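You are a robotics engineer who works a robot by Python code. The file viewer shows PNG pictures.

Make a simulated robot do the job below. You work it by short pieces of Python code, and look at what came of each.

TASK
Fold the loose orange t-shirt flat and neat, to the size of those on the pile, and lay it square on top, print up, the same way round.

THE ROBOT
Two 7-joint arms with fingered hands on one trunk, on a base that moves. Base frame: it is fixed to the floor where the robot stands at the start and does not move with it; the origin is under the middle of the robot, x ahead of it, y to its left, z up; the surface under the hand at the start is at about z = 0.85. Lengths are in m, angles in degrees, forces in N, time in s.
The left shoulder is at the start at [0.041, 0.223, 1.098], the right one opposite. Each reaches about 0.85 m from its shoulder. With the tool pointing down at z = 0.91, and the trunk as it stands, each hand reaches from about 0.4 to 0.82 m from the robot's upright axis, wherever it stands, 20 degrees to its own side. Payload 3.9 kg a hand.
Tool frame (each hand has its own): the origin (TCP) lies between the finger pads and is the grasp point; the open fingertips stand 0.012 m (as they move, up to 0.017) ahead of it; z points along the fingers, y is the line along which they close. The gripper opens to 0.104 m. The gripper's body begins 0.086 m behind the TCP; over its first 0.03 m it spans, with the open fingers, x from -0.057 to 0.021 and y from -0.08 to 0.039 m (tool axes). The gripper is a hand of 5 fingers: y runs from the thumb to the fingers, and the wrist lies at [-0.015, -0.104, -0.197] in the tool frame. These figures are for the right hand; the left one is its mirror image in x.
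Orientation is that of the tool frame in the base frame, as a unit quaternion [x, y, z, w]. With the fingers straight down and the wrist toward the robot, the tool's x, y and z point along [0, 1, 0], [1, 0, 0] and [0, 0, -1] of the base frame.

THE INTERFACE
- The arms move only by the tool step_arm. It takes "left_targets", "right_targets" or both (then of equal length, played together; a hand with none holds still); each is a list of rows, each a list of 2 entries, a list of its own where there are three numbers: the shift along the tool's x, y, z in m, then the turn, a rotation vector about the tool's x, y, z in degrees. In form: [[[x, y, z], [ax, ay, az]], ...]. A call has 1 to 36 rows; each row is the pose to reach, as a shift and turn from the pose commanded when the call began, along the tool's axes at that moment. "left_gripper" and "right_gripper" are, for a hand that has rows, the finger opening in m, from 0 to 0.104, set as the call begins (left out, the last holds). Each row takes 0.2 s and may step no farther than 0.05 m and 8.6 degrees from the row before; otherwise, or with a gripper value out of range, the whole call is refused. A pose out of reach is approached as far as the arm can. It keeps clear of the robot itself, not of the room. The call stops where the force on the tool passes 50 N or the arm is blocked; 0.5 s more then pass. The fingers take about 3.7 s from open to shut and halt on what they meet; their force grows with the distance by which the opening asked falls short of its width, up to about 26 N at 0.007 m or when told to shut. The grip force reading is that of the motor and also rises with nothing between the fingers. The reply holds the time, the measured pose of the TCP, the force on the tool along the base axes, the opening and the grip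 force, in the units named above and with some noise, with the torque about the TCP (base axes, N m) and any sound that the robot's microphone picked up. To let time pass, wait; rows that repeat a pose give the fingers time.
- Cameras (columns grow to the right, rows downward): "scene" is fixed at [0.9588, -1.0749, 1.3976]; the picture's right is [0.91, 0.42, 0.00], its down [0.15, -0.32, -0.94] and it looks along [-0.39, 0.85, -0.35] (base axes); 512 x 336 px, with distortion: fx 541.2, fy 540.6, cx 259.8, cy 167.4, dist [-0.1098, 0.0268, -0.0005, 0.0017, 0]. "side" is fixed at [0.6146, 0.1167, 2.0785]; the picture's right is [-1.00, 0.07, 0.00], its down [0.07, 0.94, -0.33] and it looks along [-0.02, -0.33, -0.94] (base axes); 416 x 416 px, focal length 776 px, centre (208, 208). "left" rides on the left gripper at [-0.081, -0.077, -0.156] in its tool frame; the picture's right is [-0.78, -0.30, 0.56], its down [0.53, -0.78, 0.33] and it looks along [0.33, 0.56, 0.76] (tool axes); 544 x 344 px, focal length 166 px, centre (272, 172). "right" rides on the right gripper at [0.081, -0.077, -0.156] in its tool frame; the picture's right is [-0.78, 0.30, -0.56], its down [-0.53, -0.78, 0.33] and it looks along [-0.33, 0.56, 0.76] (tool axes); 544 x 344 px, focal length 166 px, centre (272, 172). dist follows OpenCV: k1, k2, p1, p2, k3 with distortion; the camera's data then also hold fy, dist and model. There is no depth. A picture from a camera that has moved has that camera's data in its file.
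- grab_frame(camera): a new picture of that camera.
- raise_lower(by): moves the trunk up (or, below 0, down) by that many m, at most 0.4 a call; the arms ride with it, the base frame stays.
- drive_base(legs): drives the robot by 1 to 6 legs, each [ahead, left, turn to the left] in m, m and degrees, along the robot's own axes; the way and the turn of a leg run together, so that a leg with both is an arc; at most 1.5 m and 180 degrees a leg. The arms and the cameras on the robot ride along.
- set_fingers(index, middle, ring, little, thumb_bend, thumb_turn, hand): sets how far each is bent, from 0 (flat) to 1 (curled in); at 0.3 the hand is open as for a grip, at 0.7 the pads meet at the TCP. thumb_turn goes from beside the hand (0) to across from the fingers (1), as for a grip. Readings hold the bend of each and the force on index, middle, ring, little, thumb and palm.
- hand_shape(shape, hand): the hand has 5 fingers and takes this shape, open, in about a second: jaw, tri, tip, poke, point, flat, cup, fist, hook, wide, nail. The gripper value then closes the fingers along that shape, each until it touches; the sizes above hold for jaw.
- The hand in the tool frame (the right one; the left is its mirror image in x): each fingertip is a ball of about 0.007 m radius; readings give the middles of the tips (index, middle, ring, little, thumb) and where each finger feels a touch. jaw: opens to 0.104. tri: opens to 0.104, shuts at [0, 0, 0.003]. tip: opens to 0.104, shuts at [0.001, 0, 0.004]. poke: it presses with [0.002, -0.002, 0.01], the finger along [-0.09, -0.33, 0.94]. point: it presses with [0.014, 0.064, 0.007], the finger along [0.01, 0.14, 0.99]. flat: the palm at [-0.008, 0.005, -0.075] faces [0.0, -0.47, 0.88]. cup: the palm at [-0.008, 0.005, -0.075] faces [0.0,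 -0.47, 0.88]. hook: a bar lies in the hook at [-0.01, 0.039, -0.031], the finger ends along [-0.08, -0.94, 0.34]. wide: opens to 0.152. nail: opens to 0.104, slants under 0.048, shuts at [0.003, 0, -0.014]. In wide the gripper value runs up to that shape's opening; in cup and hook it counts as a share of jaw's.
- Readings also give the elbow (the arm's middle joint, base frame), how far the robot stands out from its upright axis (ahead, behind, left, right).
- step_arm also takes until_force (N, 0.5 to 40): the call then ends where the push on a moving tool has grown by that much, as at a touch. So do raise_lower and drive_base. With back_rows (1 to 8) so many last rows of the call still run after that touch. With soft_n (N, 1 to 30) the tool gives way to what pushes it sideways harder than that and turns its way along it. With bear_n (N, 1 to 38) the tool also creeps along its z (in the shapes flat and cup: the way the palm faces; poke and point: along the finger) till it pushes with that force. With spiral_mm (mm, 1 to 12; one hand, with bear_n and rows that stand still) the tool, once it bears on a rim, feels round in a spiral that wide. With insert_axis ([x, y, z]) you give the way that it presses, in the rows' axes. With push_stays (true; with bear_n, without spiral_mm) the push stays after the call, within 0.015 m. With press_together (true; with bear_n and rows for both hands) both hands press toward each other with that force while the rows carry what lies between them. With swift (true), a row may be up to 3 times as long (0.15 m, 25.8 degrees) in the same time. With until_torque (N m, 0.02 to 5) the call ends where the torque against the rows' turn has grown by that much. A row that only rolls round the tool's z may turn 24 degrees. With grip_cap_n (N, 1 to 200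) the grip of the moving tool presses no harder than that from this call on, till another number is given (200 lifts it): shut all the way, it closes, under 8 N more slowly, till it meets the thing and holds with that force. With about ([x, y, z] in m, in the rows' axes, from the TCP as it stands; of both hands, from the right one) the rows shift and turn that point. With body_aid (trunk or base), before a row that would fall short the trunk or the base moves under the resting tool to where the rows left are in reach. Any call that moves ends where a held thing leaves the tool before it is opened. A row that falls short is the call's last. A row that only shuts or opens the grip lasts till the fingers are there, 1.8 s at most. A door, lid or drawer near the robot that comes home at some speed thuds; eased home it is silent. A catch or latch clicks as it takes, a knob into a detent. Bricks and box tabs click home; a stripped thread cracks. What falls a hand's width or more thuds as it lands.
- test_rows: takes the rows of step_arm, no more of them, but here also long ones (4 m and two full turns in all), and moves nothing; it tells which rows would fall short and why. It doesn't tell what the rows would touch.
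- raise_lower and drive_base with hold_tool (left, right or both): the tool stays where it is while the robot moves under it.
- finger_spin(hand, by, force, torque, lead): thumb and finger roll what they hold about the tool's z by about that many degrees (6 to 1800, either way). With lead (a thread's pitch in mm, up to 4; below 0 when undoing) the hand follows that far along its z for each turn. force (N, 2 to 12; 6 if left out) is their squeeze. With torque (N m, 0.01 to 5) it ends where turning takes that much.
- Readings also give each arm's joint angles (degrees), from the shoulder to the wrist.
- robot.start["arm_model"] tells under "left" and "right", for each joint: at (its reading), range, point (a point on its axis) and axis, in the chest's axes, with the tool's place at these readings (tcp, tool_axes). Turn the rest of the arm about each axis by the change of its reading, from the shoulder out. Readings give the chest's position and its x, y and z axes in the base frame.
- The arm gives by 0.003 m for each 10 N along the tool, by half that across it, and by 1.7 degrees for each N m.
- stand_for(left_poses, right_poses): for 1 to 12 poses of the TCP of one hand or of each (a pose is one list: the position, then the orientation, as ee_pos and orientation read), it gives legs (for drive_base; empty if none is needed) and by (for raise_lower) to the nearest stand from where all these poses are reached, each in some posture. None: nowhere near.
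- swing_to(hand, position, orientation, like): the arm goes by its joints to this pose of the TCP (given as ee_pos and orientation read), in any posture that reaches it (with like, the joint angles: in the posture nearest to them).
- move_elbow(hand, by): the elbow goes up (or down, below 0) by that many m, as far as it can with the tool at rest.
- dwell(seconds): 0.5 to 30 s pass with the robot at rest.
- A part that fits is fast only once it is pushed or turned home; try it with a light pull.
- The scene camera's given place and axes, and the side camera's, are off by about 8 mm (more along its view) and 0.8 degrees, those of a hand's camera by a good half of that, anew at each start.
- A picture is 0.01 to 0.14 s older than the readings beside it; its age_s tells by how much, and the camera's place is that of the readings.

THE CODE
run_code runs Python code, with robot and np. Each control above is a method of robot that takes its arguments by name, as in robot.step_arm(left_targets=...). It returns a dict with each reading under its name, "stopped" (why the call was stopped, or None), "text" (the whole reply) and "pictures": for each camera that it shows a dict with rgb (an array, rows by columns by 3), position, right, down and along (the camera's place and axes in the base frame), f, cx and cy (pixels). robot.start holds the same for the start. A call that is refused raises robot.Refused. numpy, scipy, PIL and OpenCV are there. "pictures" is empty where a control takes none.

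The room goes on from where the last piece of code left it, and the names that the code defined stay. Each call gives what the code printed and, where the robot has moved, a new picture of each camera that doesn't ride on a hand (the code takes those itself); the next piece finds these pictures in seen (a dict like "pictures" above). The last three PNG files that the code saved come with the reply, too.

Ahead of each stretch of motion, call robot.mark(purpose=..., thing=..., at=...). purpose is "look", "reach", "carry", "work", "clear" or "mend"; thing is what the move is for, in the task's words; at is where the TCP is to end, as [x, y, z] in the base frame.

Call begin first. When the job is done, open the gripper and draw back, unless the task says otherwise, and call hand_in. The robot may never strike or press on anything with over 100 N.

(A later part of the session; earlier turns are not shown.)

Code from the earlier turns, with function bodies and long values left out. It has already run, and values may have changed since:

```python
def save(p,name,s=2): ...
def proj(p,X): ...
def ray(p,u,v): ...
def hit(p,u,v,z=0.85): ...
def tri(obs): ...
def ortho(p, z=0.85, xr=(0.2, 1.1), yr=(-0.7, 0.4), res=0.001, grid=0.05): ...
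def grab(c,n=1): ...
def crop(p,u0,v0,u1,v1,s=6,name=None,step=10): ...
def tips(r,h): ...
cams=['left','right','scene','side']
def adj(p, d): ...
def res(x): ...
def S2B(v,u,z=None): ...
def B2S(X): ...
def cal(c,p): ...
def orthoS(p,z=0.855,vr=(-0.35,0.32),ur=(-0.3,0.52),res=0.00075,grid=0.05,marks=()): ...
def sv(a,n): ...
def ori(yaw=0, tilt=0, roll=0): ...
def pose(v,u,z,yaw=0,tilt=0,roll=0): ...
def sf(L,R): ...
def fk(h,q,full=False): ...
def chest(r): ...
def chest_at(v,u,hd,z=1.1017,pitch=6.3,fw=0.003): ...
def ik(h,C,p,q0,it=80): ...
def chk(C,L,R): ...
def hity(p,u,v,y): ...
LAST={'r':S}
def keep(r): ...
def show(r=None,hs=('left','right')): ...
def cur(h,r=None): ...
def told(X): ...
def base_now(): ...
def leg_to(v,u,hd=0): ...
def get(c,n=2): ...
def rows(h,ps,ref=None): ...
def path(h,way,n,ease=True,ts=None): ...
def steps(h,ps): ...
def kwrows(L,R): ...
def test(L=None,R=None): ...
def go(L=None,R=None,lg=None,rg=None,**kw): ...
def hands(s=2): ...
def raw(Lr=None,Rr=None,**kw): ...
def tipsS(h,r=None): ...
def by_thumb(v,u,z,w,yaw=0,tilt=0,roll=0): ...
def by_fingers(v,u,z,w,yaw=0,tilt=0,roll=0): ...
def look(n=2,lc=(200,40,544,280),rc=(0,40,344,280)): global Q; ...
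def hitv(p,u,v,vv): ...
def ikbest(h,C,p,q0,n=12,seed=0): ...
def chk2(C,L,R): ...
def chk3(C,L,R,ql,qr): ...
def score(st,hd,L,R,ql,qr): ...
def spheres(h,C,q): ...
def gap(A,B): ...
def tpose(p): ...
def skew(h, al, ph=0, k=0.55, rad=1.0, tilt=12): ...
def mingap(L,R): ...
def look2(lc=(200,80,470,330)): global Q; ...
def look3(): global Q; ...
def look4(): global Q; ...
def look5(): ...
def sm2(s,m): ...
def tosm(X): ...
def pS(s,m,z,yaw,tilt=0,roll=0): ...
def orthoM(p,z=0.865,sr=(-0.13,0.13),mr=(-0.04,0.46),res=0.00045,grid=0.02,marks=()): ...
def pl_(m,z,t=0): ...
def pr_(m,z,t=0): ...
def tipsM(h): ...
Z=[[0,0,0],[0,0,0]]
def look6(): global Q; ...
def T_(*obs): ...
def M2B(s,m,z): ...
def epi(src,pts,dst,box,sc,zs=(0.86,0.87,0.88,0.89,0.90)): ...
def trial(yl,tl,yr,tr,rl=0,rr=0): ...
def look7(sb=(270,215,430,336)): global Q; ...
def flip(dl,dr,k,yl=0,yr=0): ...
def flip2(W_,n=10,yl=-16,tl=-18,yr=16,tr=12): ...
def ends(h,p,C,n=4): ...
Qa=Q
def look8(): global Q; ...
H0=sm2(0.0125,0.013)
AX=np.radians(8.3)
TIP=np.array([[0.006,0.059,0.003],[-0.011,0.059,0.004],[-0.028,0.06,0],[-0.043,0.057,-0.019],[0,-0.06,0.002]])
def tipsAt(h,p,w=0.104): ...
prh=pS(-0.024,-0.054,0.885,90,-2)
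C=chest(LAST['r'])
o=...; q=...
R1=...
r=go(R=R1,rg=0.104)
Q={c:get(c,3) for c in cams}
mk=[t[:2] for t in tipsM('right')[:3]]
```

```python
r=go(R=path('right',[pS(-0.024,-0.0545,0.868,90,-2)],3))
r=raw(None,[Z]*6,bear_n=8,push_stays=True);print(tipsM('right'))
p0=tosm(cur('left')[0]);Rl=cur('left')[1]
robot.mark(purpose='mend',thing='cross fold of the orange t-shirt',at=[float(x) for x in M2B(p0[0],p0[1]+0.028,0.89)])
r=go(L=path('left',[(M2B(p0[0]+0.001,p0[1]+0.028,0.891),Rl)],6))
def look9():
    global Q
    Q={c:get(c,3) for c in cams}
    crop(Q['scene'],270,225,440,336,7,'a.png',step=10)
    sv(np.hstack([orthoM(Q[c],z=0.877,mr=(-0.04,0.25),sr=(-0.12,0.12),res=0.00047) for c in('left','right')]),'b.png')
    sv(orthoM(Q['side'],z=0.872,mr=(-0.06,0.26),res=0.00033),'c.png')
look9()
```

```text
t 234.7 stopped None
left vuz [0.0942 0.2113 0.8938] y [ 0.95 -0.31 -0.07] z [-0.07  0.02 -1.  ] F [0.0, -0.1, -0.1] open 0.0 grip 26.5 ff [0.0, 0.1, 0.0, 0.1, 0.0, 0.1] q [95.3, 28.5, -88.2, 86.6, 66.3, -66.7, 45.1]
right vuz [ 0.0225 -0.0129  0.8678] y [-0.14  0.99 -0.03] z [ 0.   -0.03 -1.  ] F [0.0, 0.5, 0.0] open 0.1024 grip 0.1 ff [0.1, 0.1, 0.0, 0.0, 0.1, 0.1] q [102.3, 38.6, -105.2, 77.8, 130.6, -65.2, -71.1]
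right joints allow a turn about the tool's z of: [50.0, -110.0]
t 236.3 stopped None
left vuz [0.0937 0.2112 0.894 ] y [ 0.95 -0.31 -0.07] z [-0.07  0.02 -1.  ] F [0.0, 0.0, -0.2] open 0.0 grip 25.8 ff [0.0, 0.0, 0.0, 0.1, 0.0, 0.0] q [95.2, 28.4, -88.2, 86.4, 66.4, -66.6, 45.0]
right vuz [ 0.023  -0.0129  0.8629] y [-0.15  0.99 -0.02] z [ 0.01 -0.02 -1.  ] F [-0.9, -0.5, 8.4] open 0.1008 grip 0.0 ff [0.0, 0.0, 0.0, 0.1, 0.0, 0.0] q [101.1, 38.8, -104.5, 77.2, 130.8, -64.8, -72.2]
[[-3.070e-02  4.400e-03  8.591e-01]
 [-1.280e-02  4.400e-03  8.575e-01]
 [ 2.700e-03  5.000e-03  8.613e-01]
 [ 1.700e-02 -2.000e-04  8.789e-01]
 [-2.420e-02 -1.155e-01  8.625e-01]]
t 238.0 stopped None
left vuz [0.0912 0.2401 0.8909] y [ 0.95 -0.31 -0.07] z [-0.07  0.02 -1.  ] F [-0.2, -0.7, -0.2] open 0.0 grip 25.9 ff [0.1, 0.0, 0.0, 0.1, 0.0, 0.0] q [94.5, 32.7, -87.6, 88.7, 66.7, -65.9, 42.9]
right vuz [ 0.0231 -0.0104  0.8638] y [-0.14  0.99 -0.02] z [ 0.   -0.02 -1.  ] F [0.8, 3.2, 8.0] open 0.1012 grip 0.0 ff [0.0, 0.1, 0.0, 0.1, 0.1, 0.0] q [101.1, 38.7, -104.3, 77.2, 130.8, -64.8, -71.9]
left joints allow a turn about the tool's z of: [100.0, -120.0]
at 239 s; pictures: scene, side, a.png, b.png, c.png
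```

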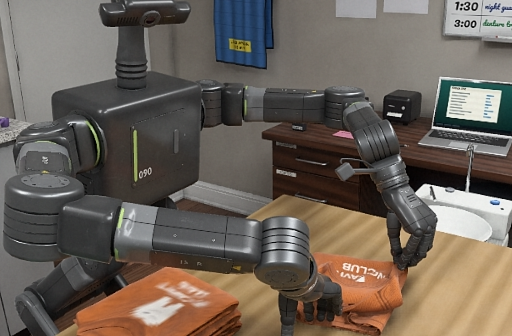

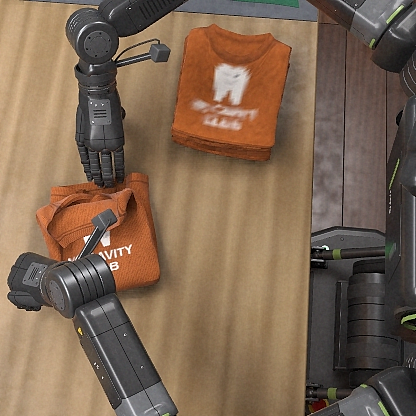

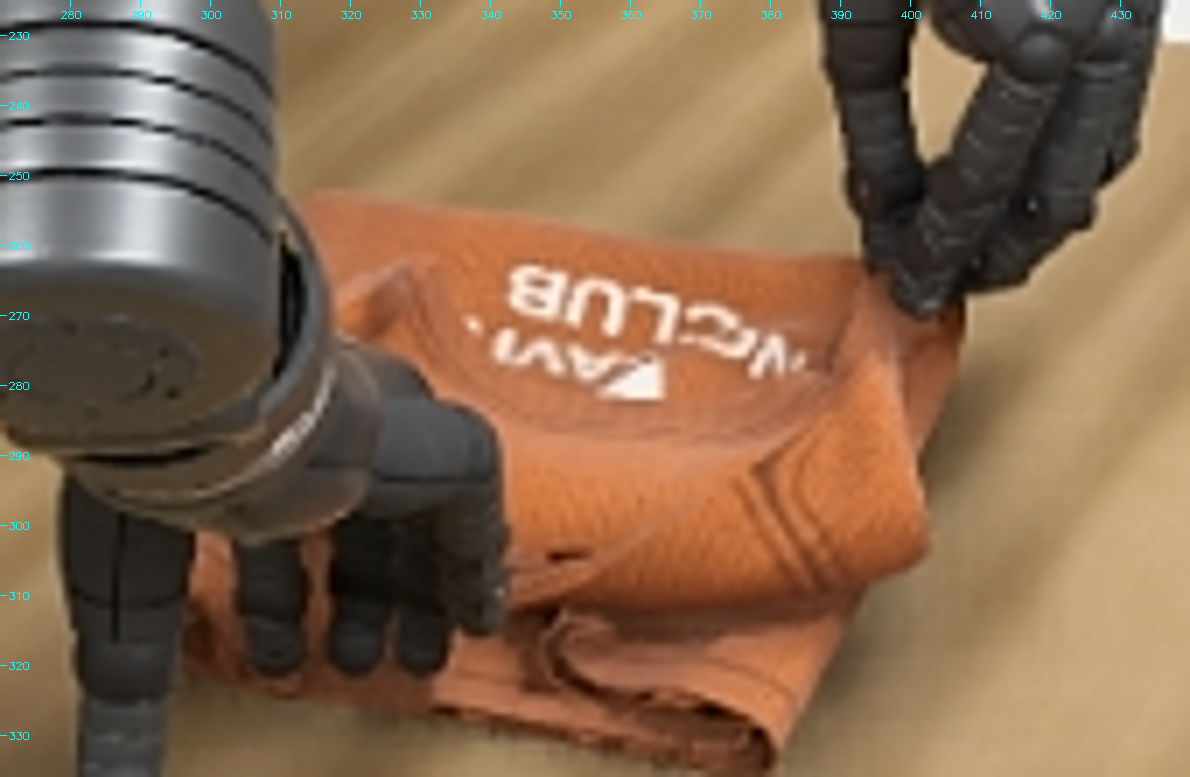

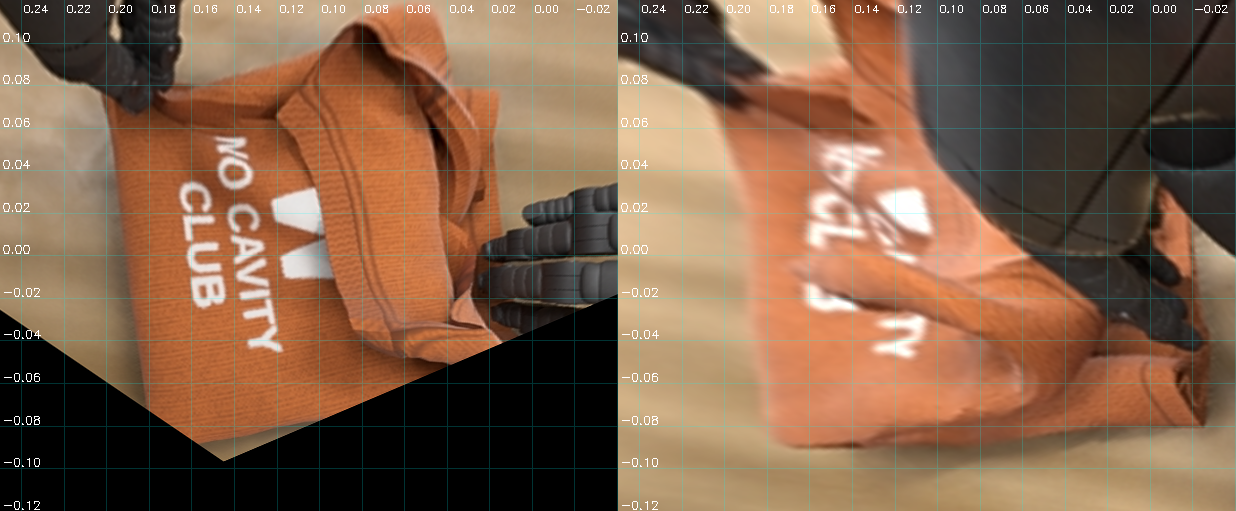

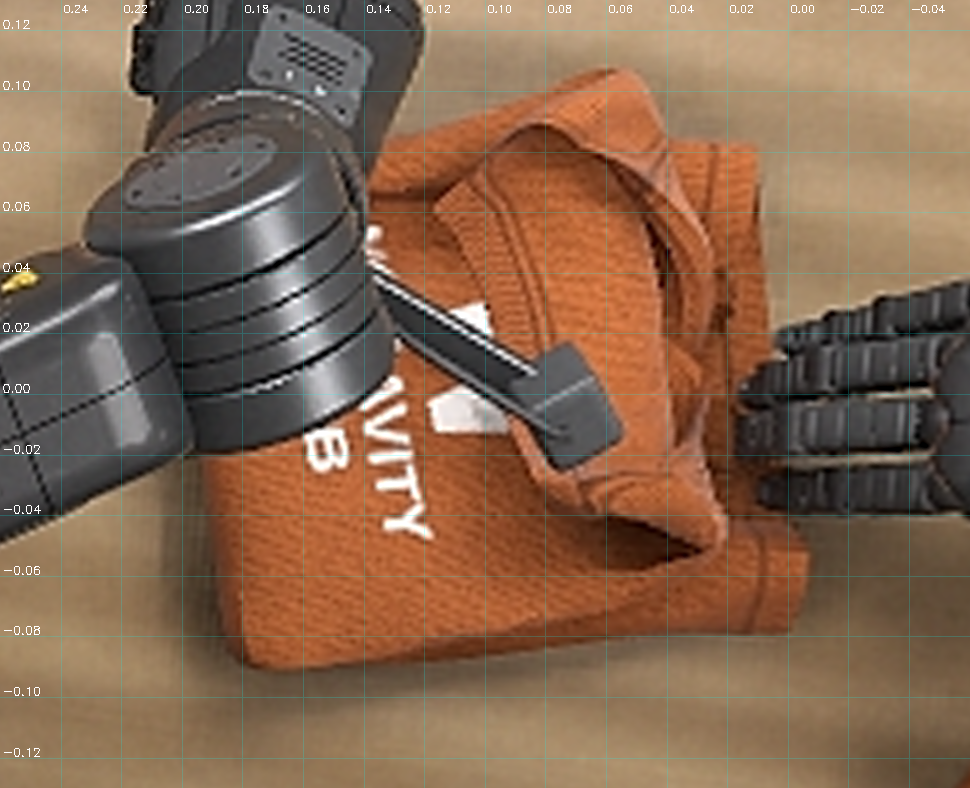

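```python
p0=tosm(cur('left')[0]);Rl=cur('left')[1]
L1=[(M2B(p0[0]+0.001,p0[1],z),Rl) for z in (0.887,0.885,0.885,0.887,0.893,0.903,0.916)]
L2=[pS(0.06,0.185,0.928,-24,-2),pS(0.03,0.18,0.934,-22,0),pS(-0.005,0.172,0.935,-20,2),pS(-0.04,0.162,0.931,-18,4),pS(-0.066,0.153,0.922,-16,6),pS(-0.078,0.148,0.912,-15,7),pS(-0.080,0.147,0.907,-15,8)]
print(steps('left',L1+L2),mingap(L1+L2,None),robot.test_rows(**kwrows(L1+L2,None))['text'][:330].split('left fingertips')[0])
robot.mark(purpose='mend',thing='cross fold of the orange t-shirt',at=[float(x) for x in L2[-1][0]])
r=go(L=L1+L2,lg=0.024);print(tipsM('left'))
look9();crop(Q['left'],220,110,420,300,6,'b.png',step=10);
```

```text
(np.float64(0.037), np.float64(2.9)) [0.148, 0.146, 0.146, 0.148, 0.151, 0.155, 0.161, 0.161, 0.149, 0.136, 0.125, 0.118, 0.114, 0.113] every row is in reach

t 243.2 stopped None
left vuz [-0.0617  0.178   0.9067] y [ 0.98 -0.11  0.14] z [ 0.14 -0.01 -0.99] F [0.2, 0.0, 0.0] open 0.0228 grip 0.1 ff [0.0, 0.0, 0.1, 0.0, 0.1, 0.0] q [95.5, 30.1, -91.4, 127.7, 43.5, -90.5, 91.4]
right vuz [ 0.0232 -0.0115  0.8643] y [-0.14  0.99 -0.02] z [ 0.   -0.02 -1.  ] F [0.2, 1.4, 8.7] open 0.1016 grip 0.0 ff [0.0, 0.1, 0.0, 0.0, 0.0, 0.1] q [100.9, 38.5, -104.2, 76.8, 130.9, -65.0, -72.1]
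left joints allow a turn about the tool's z of: [250.0, -80.0]
[[-0.0627  0.1355  0.9057]
 [-0.0584  0.1518  0.9052]
 [-0.0552  0.1684  0.9096]
 [-0.0499  0.1835  0.9221]
 [-0.0992  0.1517  0.9011]]
at 243 s; pictures: scene, side, a.png, c.png, b.png
```

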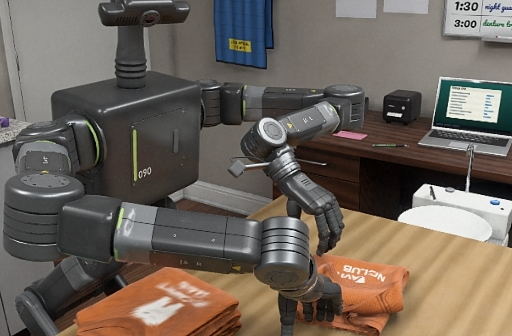

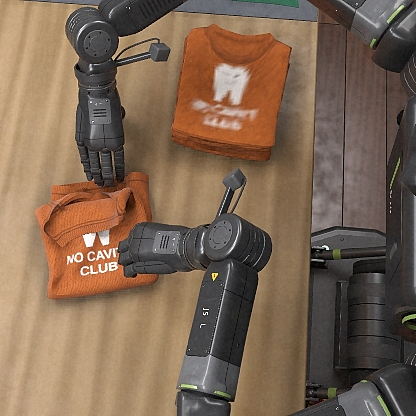

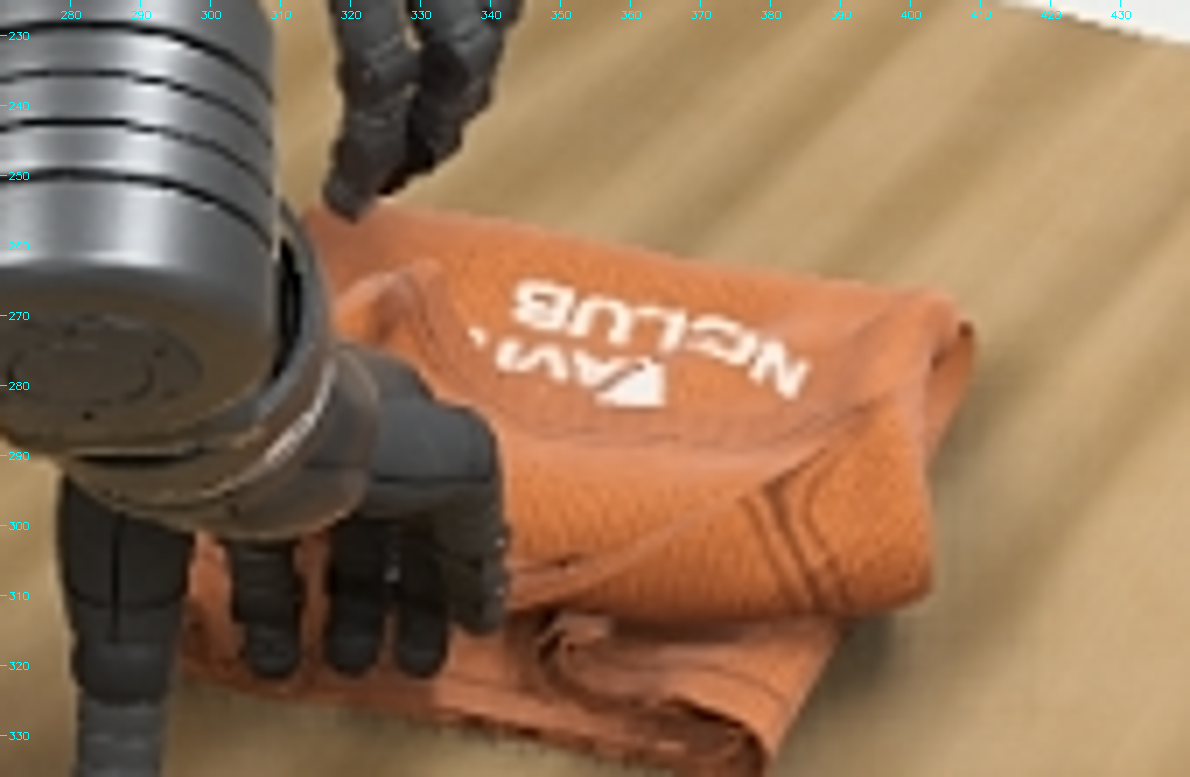

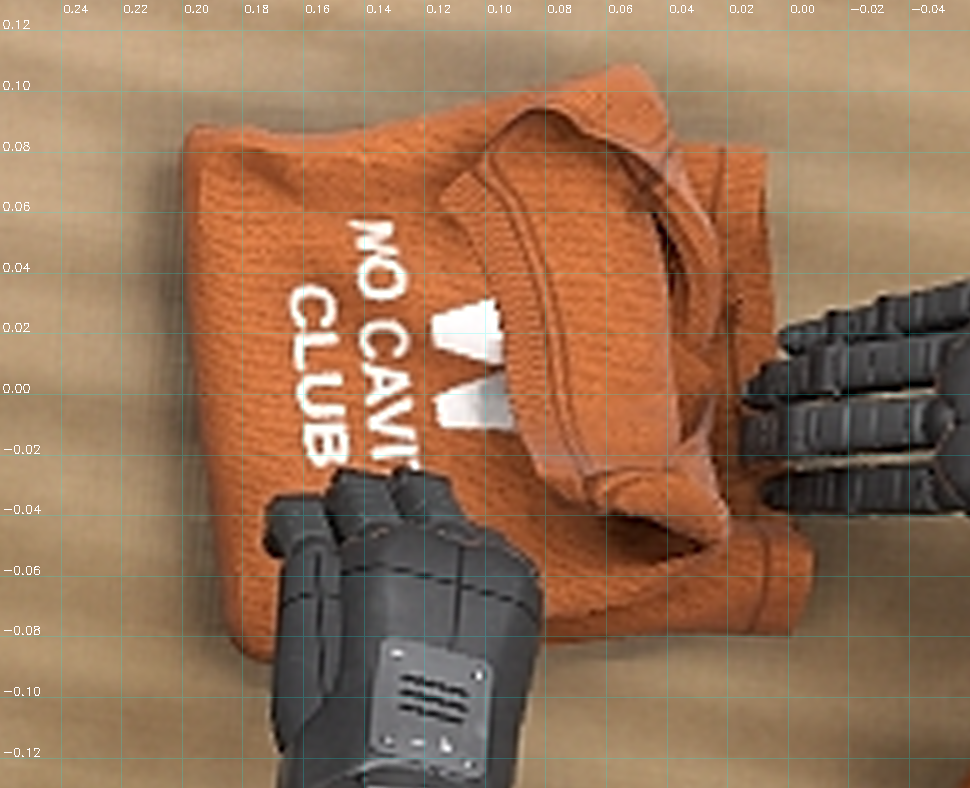

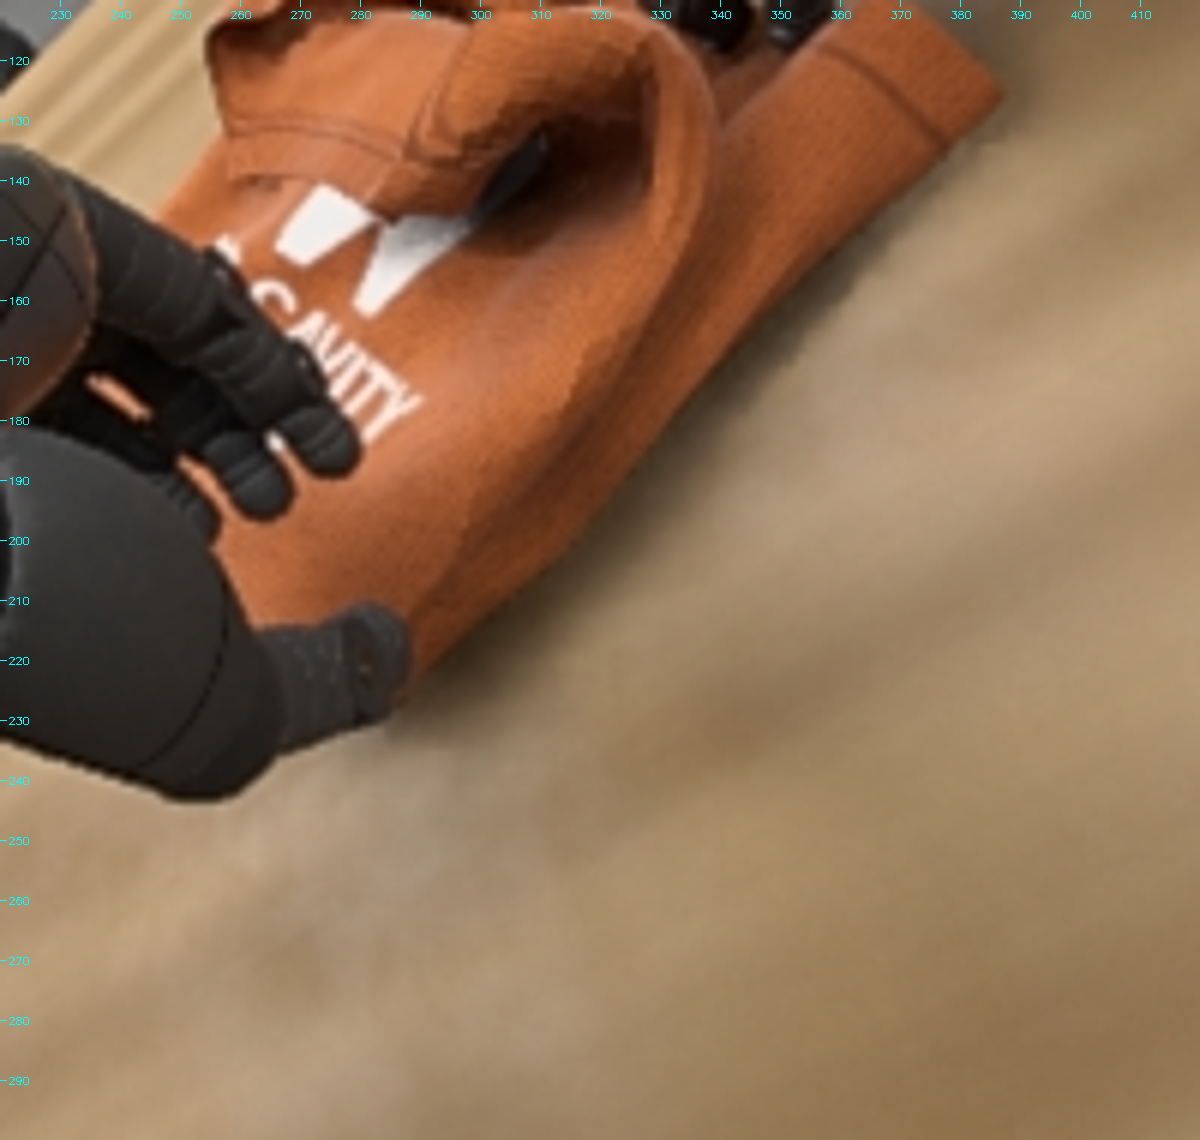

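```python
for px in [(293,209),(299,194),(313,177),(303,196),(315,201),(300,214)]:
    print(px,[tosm(hit(Q['left'],*px,z)).tolist() for z in (0.855,0.865,0.875,0.885)])
print(tosm(Q['left']['position']))
T_(('left',291,177),('scene',337,272.5));
sv(orthoM(Qa['side'],z=0.872,mr=(-0.06,0.26),res=0.00033),'a.png')
```

```text
(293, 209) [[-0.0725, 0.1439, 0.855], [-0.0788, 0.1412, 0.865], [-0.0852, 0.1385, 0.875], [-0.0916, 0.1357, 0.885]]
(299, 194) [[-0.0616, 0.1248, 0.855], [-0.0685, 0.1231, 0.865], [-0.0755, 0.1213, 0.875], [-0.0824, 0.1196, 0.885]]
(313, 177) [[-0.0571, 0.095, 0.855], [-0.0643, 0.0948, 0.865], [-0.0715, 0.0947, 0.875], [-0.0786, 0.0945, 0.885]]
(303, 196) [[-0.0683, 0.1222, 0.855], [-0.0749, 0.1206, 0.865], [-0.0815, 0.119, 0.875], [-0.0881, 0.1174, 0.885]]
(315, 201) [[-0.0857, 0.1143, 0.855], [-0.0914, 0.1131, 0.865], [-0.0971, 0.1119, 0.875], [-0.1027, 0.1108, 0.885]]
(300, 214) [[-0.085, 0.1399, 0.855], [-0.0907, 0.1374, 0.865], [-0.0964, 0.1349, 0.875], [-0.1021, 0.1324, 0.885]]
[-0.1936  0.0921  1.0453]
[-0.0331  0.1218  0.8707] [[-6.2, -1.3], [-3.8, 3.2]]
at 243 s; pictures: a.png
```

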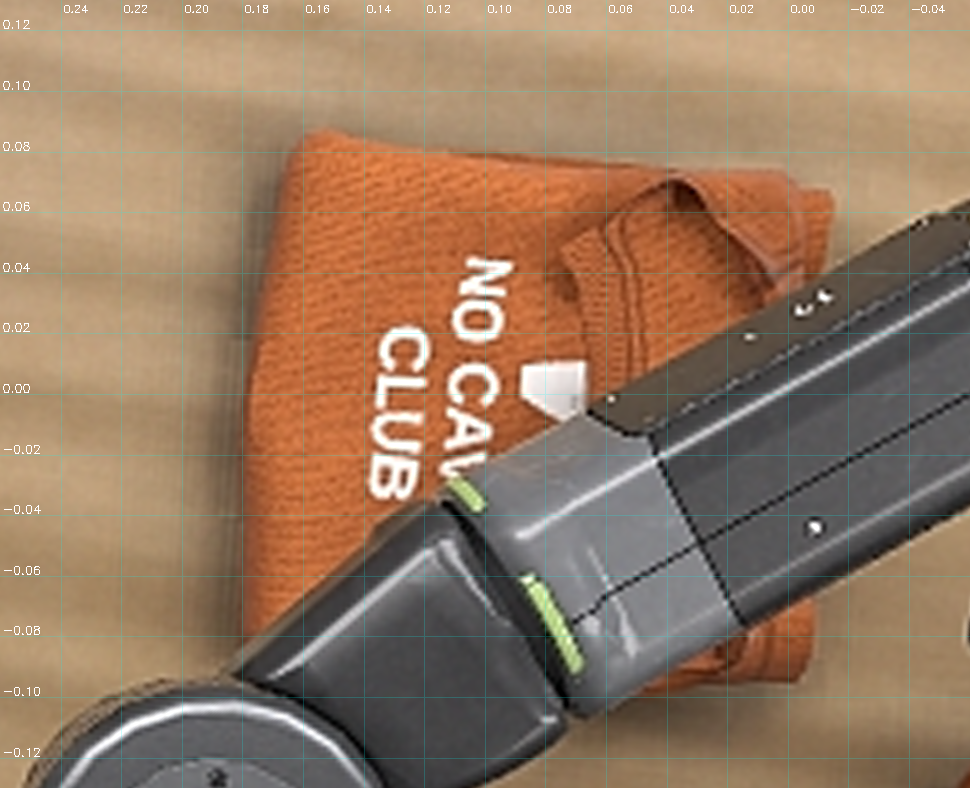

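```python
pl=pS(-0.074,0.124,0.880,-8,6)
r=go(L=path('left',[pS(-0.077,0.13,0.895,-10,7),pl],5))
r=go(L=[pl]*6,lg=0.0)
r=go(L=path('left',[pS(-0.077,0.130,0.886,-8,6),pS(-0.083,0.148,0.887,-8,6)],6))
look9();crop(Q['left'],220,110,420,300,6,'b.png',step=10);
```

```text
t 244.9 stopped None
left vuz [-0.0518  0.157   0.8792] y [0.99 0.   0.11] z [ 0.11 -0.   -0.99] F [0.1, 0.0, 0.0] open 0.0228 grip 0.1 ff [0.1, 0.0, 0.0, 0.0, 0.0, 0.1] q [92.0, 23.6, -92.5, 121.2, 41.7, -94.1, 97.0]
right vuz [ 0.0231 -0.0112  0.864 ] y [-0.14  0.99 -0.02] z [ 0.   -0.02 -1.  ] F [-0.1, 2.6, 7.8] open 0.1008 grip 0.0 ff [0.0, 0.0, 0.0, 0.0, 0.0, 0.0] q [101.0, 38.5, -104.3, 76.9, 130.8, -65.0, -72.0]
left joints allow a turn about the tool's z of: [250.0, -80.0]
t 246.7 stopped None
left vuz [-0.0517  0.1566  0.8806] y [0.99 0.01 0.11] z [ 0.11 -0.   -0.99] F [0.5, 0.1, 0.2] open 0.0 grip 25.8 ff [0.0, 0.0, 0.1, 0.0, 0.0, 0.0] q [92.1, 23.4, -92.3, 121.0, 42.0, -94.7, 97.3]
right vuz [ 0.0231 -0.0112  0.864 ] y [-0.14  0.99 -0.02] z [ 0.   -0.02 -1.  ] F [0.2, 2.7, 7.6] open 0.1008 grip 0.0 ff [0.0, 0.1, 0.0, 0.1, 0.0, 0.1] q [100.9, 38.5, -104.3, 76.9, 130.8, -65.0, -72.0]
left joints allow a turn about the tool's z of: [250.0, -80.0]
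t 248.6 stopped None
left vuz [-0.0646  0.1797  0.8873] y [0.99 0.01 0.1 ] z [ 0.1   0.01 -0.99] F [0.2, 0.0, 0.1] open 0.0 grip 26.1 ff [0.0, 0.1, 0.1, 0.0, 0.1, 0.0] q [93.6, 27.4, -92.3, 125.9, 43.7, -95.4, 97.6]
right vuz [ 0.0231 -0.0112  0.864 ] y [-0.14  0.99 -0.02] z [ 0.   -0.02 -1.  ] F [-0.1, 2.7, 7.6] open 0.1008 grip 0.1 ff [0.0, 0.0, 0.1, 0.0, 0.0, 0.1] q [101.1, 38.6, -104.3, 77.0, 130.8, -65.0, -71.9]
left joints allow a turn about the tool's z of: [250.0, -80.0]
at 249 s; pictures: scene, side, a.png, c.png, b.png
```

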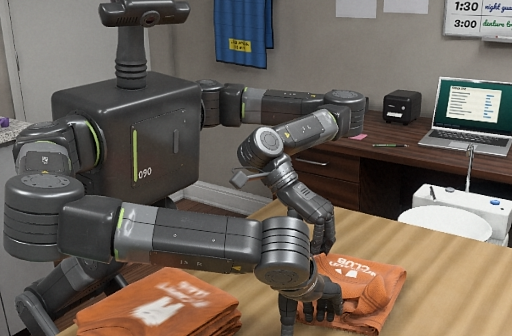

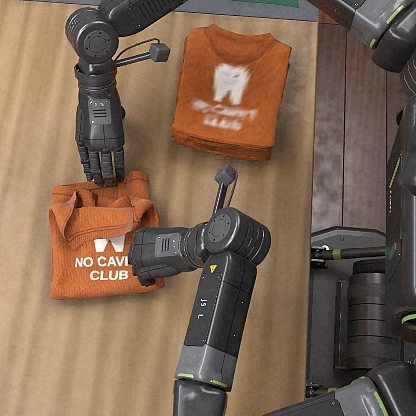

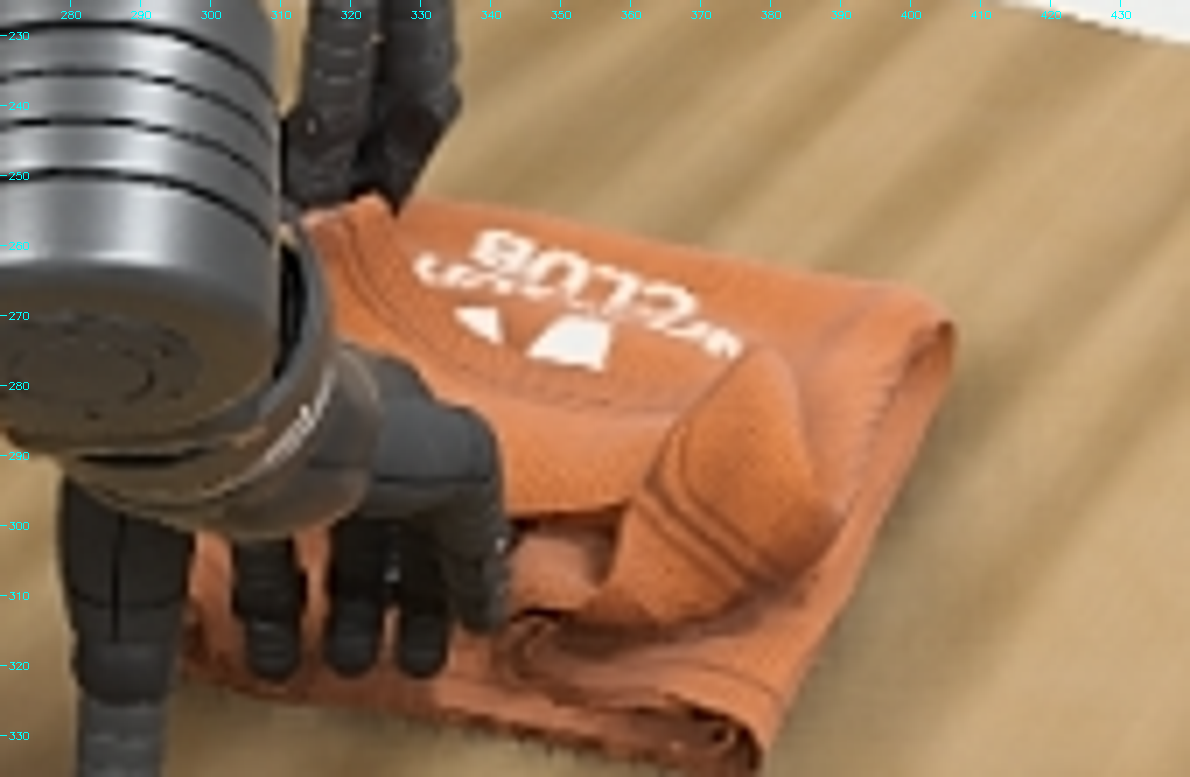

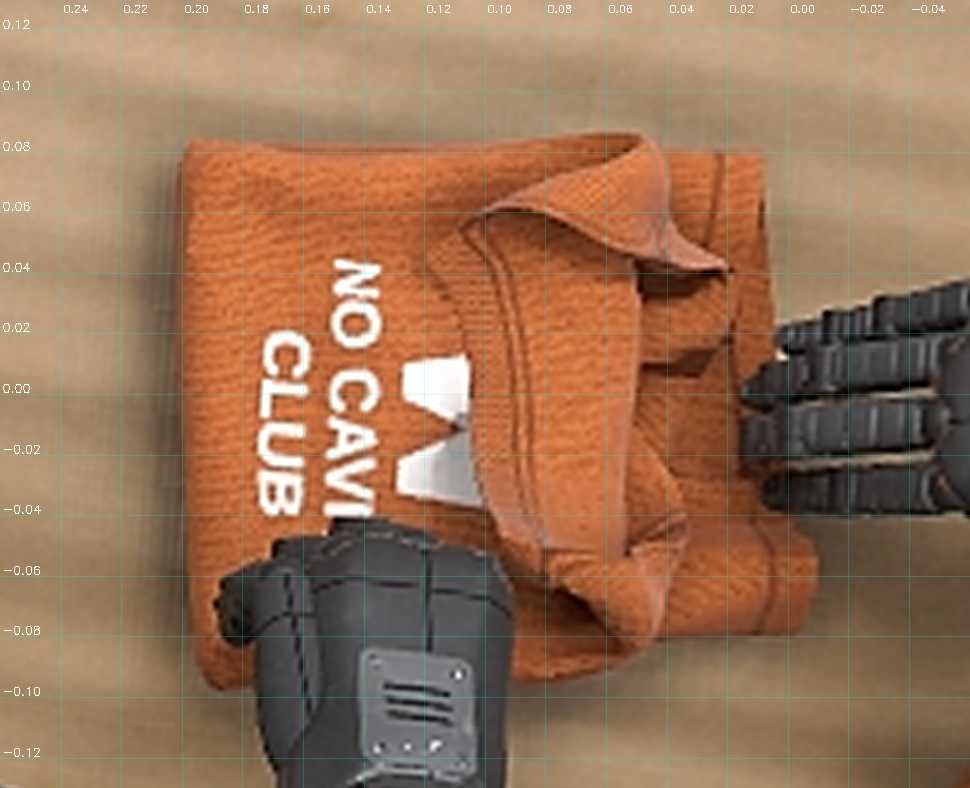

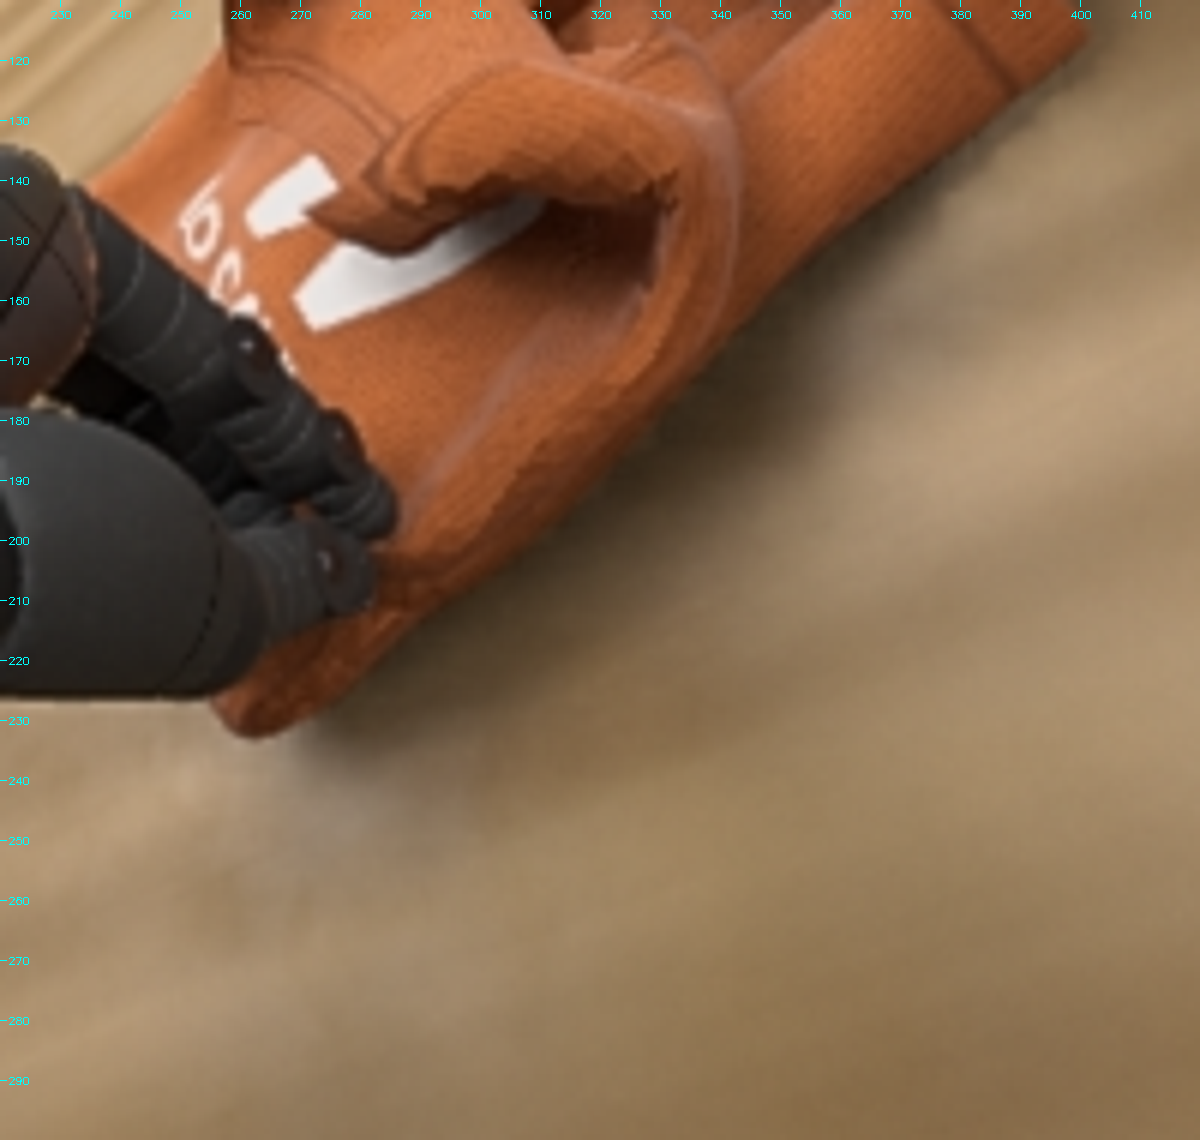

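```python
def byF(s,m,z,yaw,tilt,roll=0):
    R=pS(0,0,0,yaw,tilt,roll)[1];return (M2B(s,m,z)-R@TIP[1],R)
plh=pS(-0.003,0.168,0.867,-10,5,-25);print(tipsAt('left',plh,0.1))
RK=[(-0.062,0.135,0.935,95,-20),(-0.062,0.132,0.889,98,-20),(-0.05,0.09,0.886,105,-20),(-0.02,0.058,0.884,112,-20),(0.012,0.025,0.881,115,-20),(0.04,-0.005,0.879,115,-20),(0.055,-0.035,0.879,115,-20)]
C=chest(LAST['r']);ql=LAST['r']['left_joint angles']
for p_ in path('left',[plh],6): ol=ik('left',C,p_,ql,20);ql=ol[0]
print(np.round(ql),ol[1:4]);qr=LAST['r']['right_joint angles']
for k in RK:
    p_=byF(*k);o=ik('right',C,p_,qr,40);qr=o[0]
    print(k,round(float(gap(spheres('left',C,ql)[0],spheres('right',C,qr)[0])),3),np.round(qr),round(o[1],4),tipsAt('right',p_)[[0,2,3,4]].round(3).tolist())
print(robot.test_rows(**kwrows(None,[pS(-0.03,-0.05,0.94,92,-10)]+[byF(*k) for k in RK]))['text'][:500])
Q={c:get(c,3) for c in cams}
T_(('left',272,146),('scene',323.5,253))
T_(('left',287,143),('scene',314,256))
T_(('left',268,160),('scene',335,269));
```

```text
[[ 0.0518  0.1515  0.8718]
 [ 0.0551  0.1662  0.8637]
 [ 0.0593  0.1828  0.8603]
 [ 0.0592  0.2048  0.8708]
 [-0.0599  0.1772  0.8601]]
[ 83.  47. -87. 116.  42. -54.  88.] (np.float64(2.0014830212433605e-16), np.float64(1.9522209111541655e-14), np.float64(28.251916179003032))
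(-0.062, 0.135, 0.935, 95, -20) 0.011 [111.  20. -97.  87. 115. -76. -39.] 0.0 [[-0.079, 0.134, 0.936], [-0.045, 0.139, 0.938], [-0.031, 0.144, 0.957], [-0.063, 0.023, 0.978]]
(-0.062, 0.132, 0.889, 98, -20) 0.018 [103.  21. -93.  87. 108. -77. -42.] 0.0 [[-0.079, 0.13, 0.89], [-0.046, 0.137, 0.892], [-0.031, 0.142, 0.911], [-0.057, 0.02, 0.932]]
(-0.05, 0.09, 0.886, 105, -20) 0.059 [101.  24. -91.  83. 108. -82. -55.] 0.0 [[-0.066, 0.086, 0.887], [-0.034, 0.097, 0.889], [-0.021, 0.104, 0.908], [-0.032, -0.02, 0.929]]
(-0.02, 0.058, 0.884, 112, -20) 0.077 [100.  22. -90.  72. 109. -87. -71.] 0.0 [[-0.036, 0.052, 0.885], [-0.005, 0.066, 0.887], [0.007, 0.076, 0.906], [0.011, -0.049, 0.927]]
(0.012, 0.025, 0.881, 115, -20) 0.104 [ 99.  19. -90.  58. 109. -90. -84.] 0.0 [[-0.004, 0.018, 0.882], [0.026, 0.034, 0.884], [0.038, 0.044, 0.903], [0.049, -0.08, 0.924]]
(0.04, -0.005, 0.879, 115, -20) 0.135 [ 99.  16. -90.  45. 109. -93. -94.] 0.0 [[0.024, -0.012, 0.88], [0.054, 0.004, 0.882], [0.066, 0.014, 0.901], [0.077, -0.11, 0.922]]
(0.055, -0.035, 0.879, 115, -20) 0.167 [  99.   13.  -90.   33.  107.  -96. -102.] 0.0 [[0.039, -0.042, 0.88], [0.069, -0.026, 0.882], [0.082, -0.016, 0.901], [0.092, -0.14, 0.922]]
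every row is in reach
right fingertips at the last pose, as now bent (base frame): [[0.778, -0.414, 0.876], [0.79, -0.4, 0.874], [0.804, -0.391, 0.877], [0.818, -0.383, 0.895], [0.826, -0.505, 0.919]]
[-0.0494  0.1083  0.9196] [[-1.4, -0.3], [-0.5, 0.7]]
[-0.0614  0.0936  0.919 ] [[-0.9, -0.2], [-0.3, 0.4]]
[-0.0299  0.1271  0.8855] [[2.5, 0.6], [1.1, -1.4]]
at 249 s; pictures: scene, side
```

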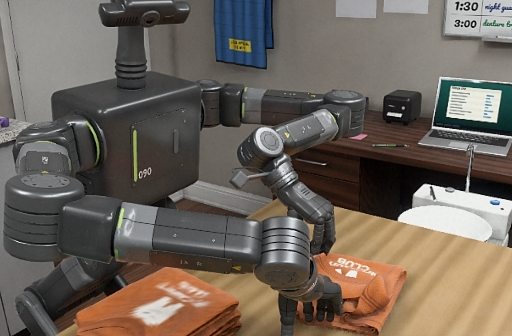

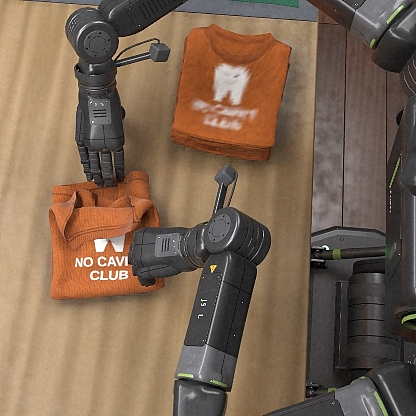

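```python
pl=pS(-0.078,0.146,0.882,-8,6)
r=go(L=path('left',[pl],3))
plh=pS(-0.006,0.166,0.872,-12,6,-30)
L1=[pl,pl,pS(-0.078,0.146,0.886,-8,6),pS(-0.078,0.147,0.896,-8,6,-2),pS(-0.076,0.15,0.908,-8,6,-6),pS(-0.068,0.155,0.917,-9,6,-10),pS(-0.056,0.16,0.922,-10,6,-14),pS(-0.042,0.164,0.923,-10,6,-18),pS(-0.029,0.167,0.922,-11,6,-22),pS(-0.018,0.168,0.919,-11,6,-25),pS(-0.011,0.168,0.915,-12,6,-28),pS(-0.007,0.168,0.91,-12,6,-30),pS(-0.006,0.168,0.906,-12,6,-30),pS(-0.006,0.168,0.902,-12,6,-30),pS(-0.006,0.168,0.899,-12,6,-30),pS(-0.006,0.168,0.897,-12,6,-30)]
print(steps('left',L1),min(mingap(L1,None)),robot.test_rows(**kwrows(L1+[plh],None))['text'][:100])
robot.mark(purpose='reach',thing='chest of the orange t-shirt',at=[float(x) for x in plh[0]])
r=go(L=L1,lg=0.098);print(tipsM('left'))
look9()
```

```text
t 250.1 stopped None
left vuz [-0.0598  0.1783  0.8819] y [ 0.99 -0.    0.1 ] z [ 0.1  -0.   -0.99] F [-0.1, 0.1, 0.4] open 0.0 grip 26.0 ff [0.0, 0.1, 0.1, 0.0, 0.0, 0.0] q [93.0, 27.6, -92.8, 125.0, 42.4, -93.8, 97.0]
right vuz [ 0.0232 -0.0113  0.8646] y [-0.14  0.99 -0.02] z [ 0.   -0.02 -1.  ] F [0.3, 1.7, 8.8] open 0.1012 grip 0.1 ff [0.0, 0.1, 0.0, 0.0, 0.0, 0.0] q [101.1, 38.6, -104.3, 77.0, 130.8, -65.0, -71.9]
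left joints allow a turn about the tool's z of: [250.0, -80.0]
(np.float64(0.015), np.float64(4.2)) 0.11 every row is in reach
left fingertips at the last pose, as now bent (base frame): [[0.735, -0.207, 0
t 254.0 stopped None
left vuz [0.009  0.2106 0.8967] y [ 0.99 -0.06  0.11] z [ 0.06 -0.5  -0.86] F [0.0, 0.0, -0.1] open 0.0952 grip 0.1 ff [0.0, 0.0, 0.1, 0.1, 0.0, 0.1] q [81.7, 49.8, -81.8, 117.3, 46.9, -50.2, 84.1]
right vuz [ 0.0232 -0.0108  0.8642] y [-0.14  0.99 -0.02] z [ 0.   -0.02 -1.  ] F [-0.2, 2.2, 7.9] open 0.1004 grip 0.2 ff [0.0, 0.0, 0.0, 0.1, 0.1, 0.0] q [101.0, 38.5, -104.3, 76.9, 130.8, -65.0, -72.0]
left joints allow a turn about the tool's z of: [30.0, -120.0]
[[ 0.0476  0.1498  0.9017]
 [ 0.0507  0.1649  0.8941]
 [ 0.0564  0.1805  0.8888]
 [ 0.0582  0.2023  0.8962]
 [-0.0606  0.1791  0.8888]]
at 254 s; pictures: scene, side, a.png, b.png, c.png
```

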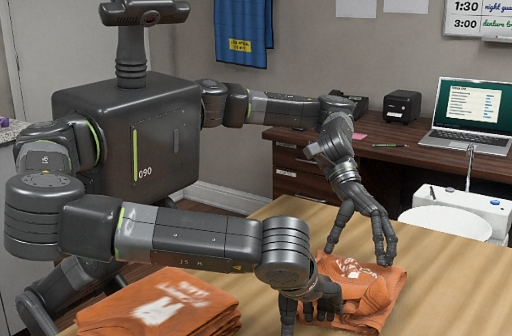

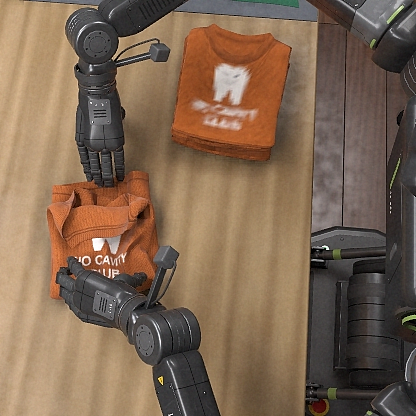

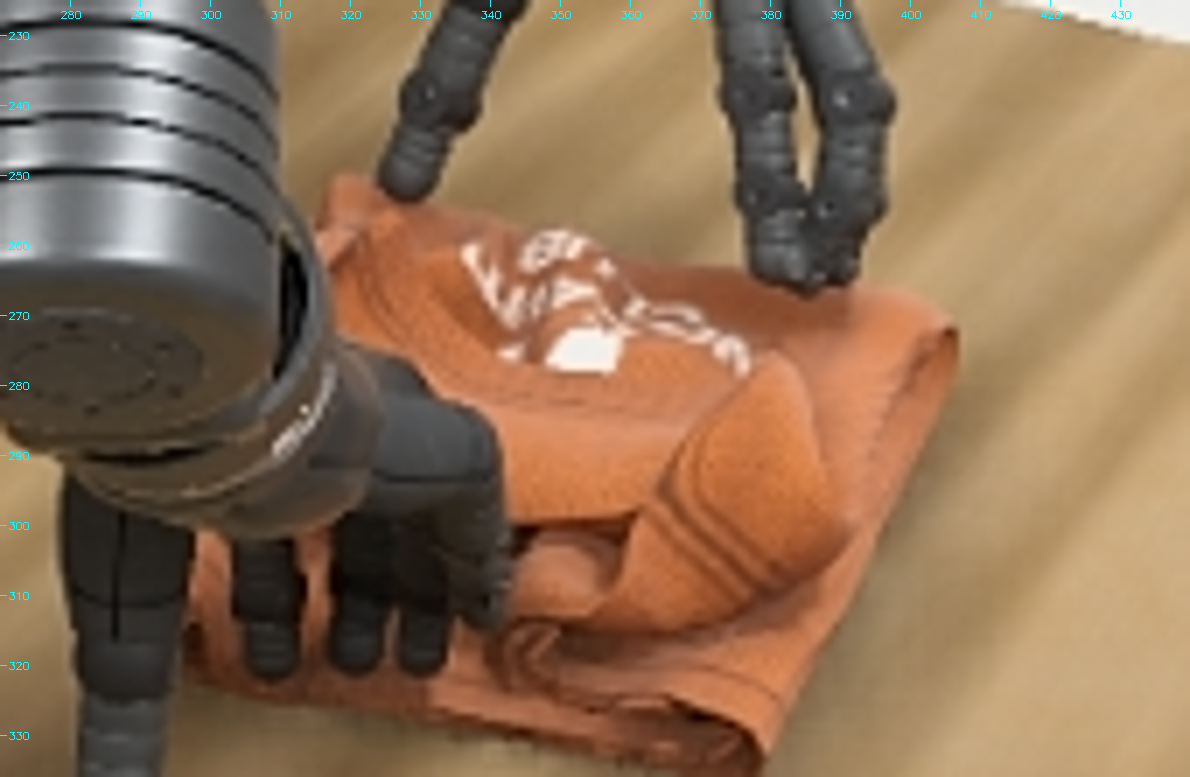

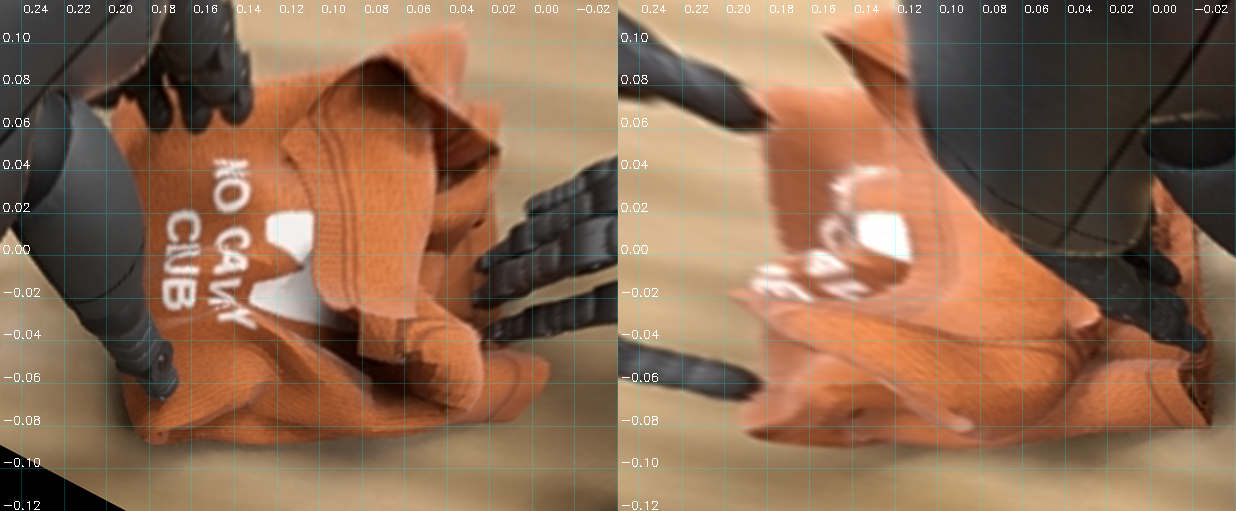

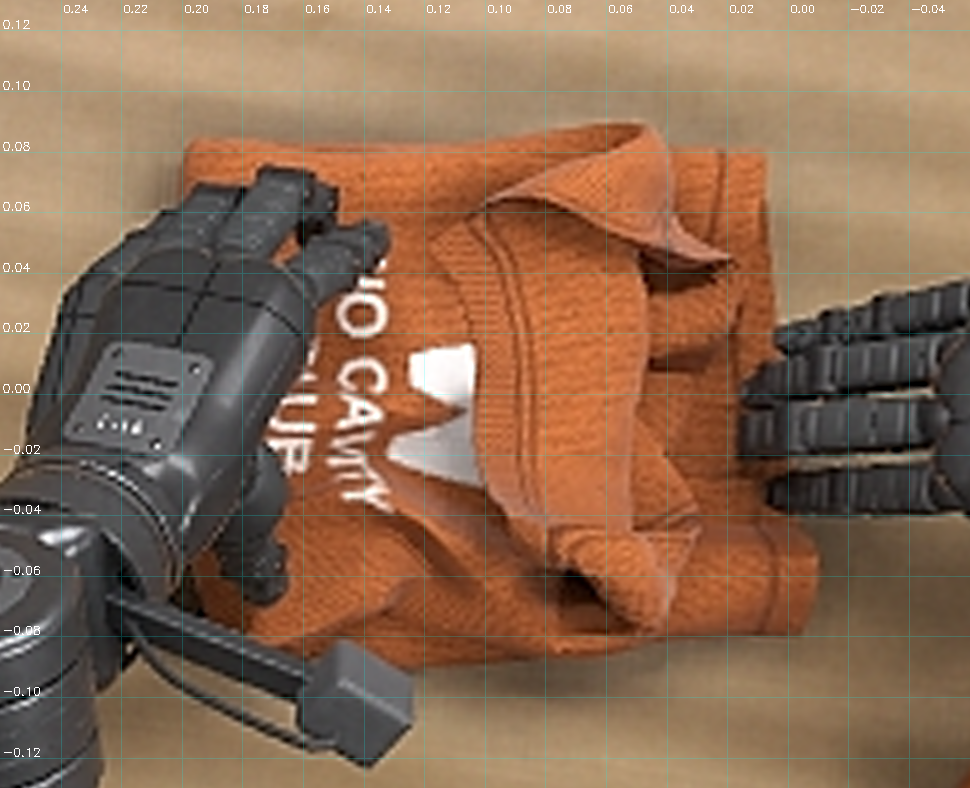

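```python
Q={c:get(c,5) for c in cams}
crop(Q['left'],230,100,430,290,6,'a.png',step=10)
crop(Q['right'],170,80,310,230,8,'b.png',step=10)
crop(Q['scene'],305,235,385,295,14,'c.png',step=5);print(tosm(Q['left']['position']),tosm(Q['right']['position']))
```

```text
[-0.0959  0.1934  1.0578] [-0.1023 -0.1224  1.0152]
at 254 s; pictures: a.png, b.png, c.png
```

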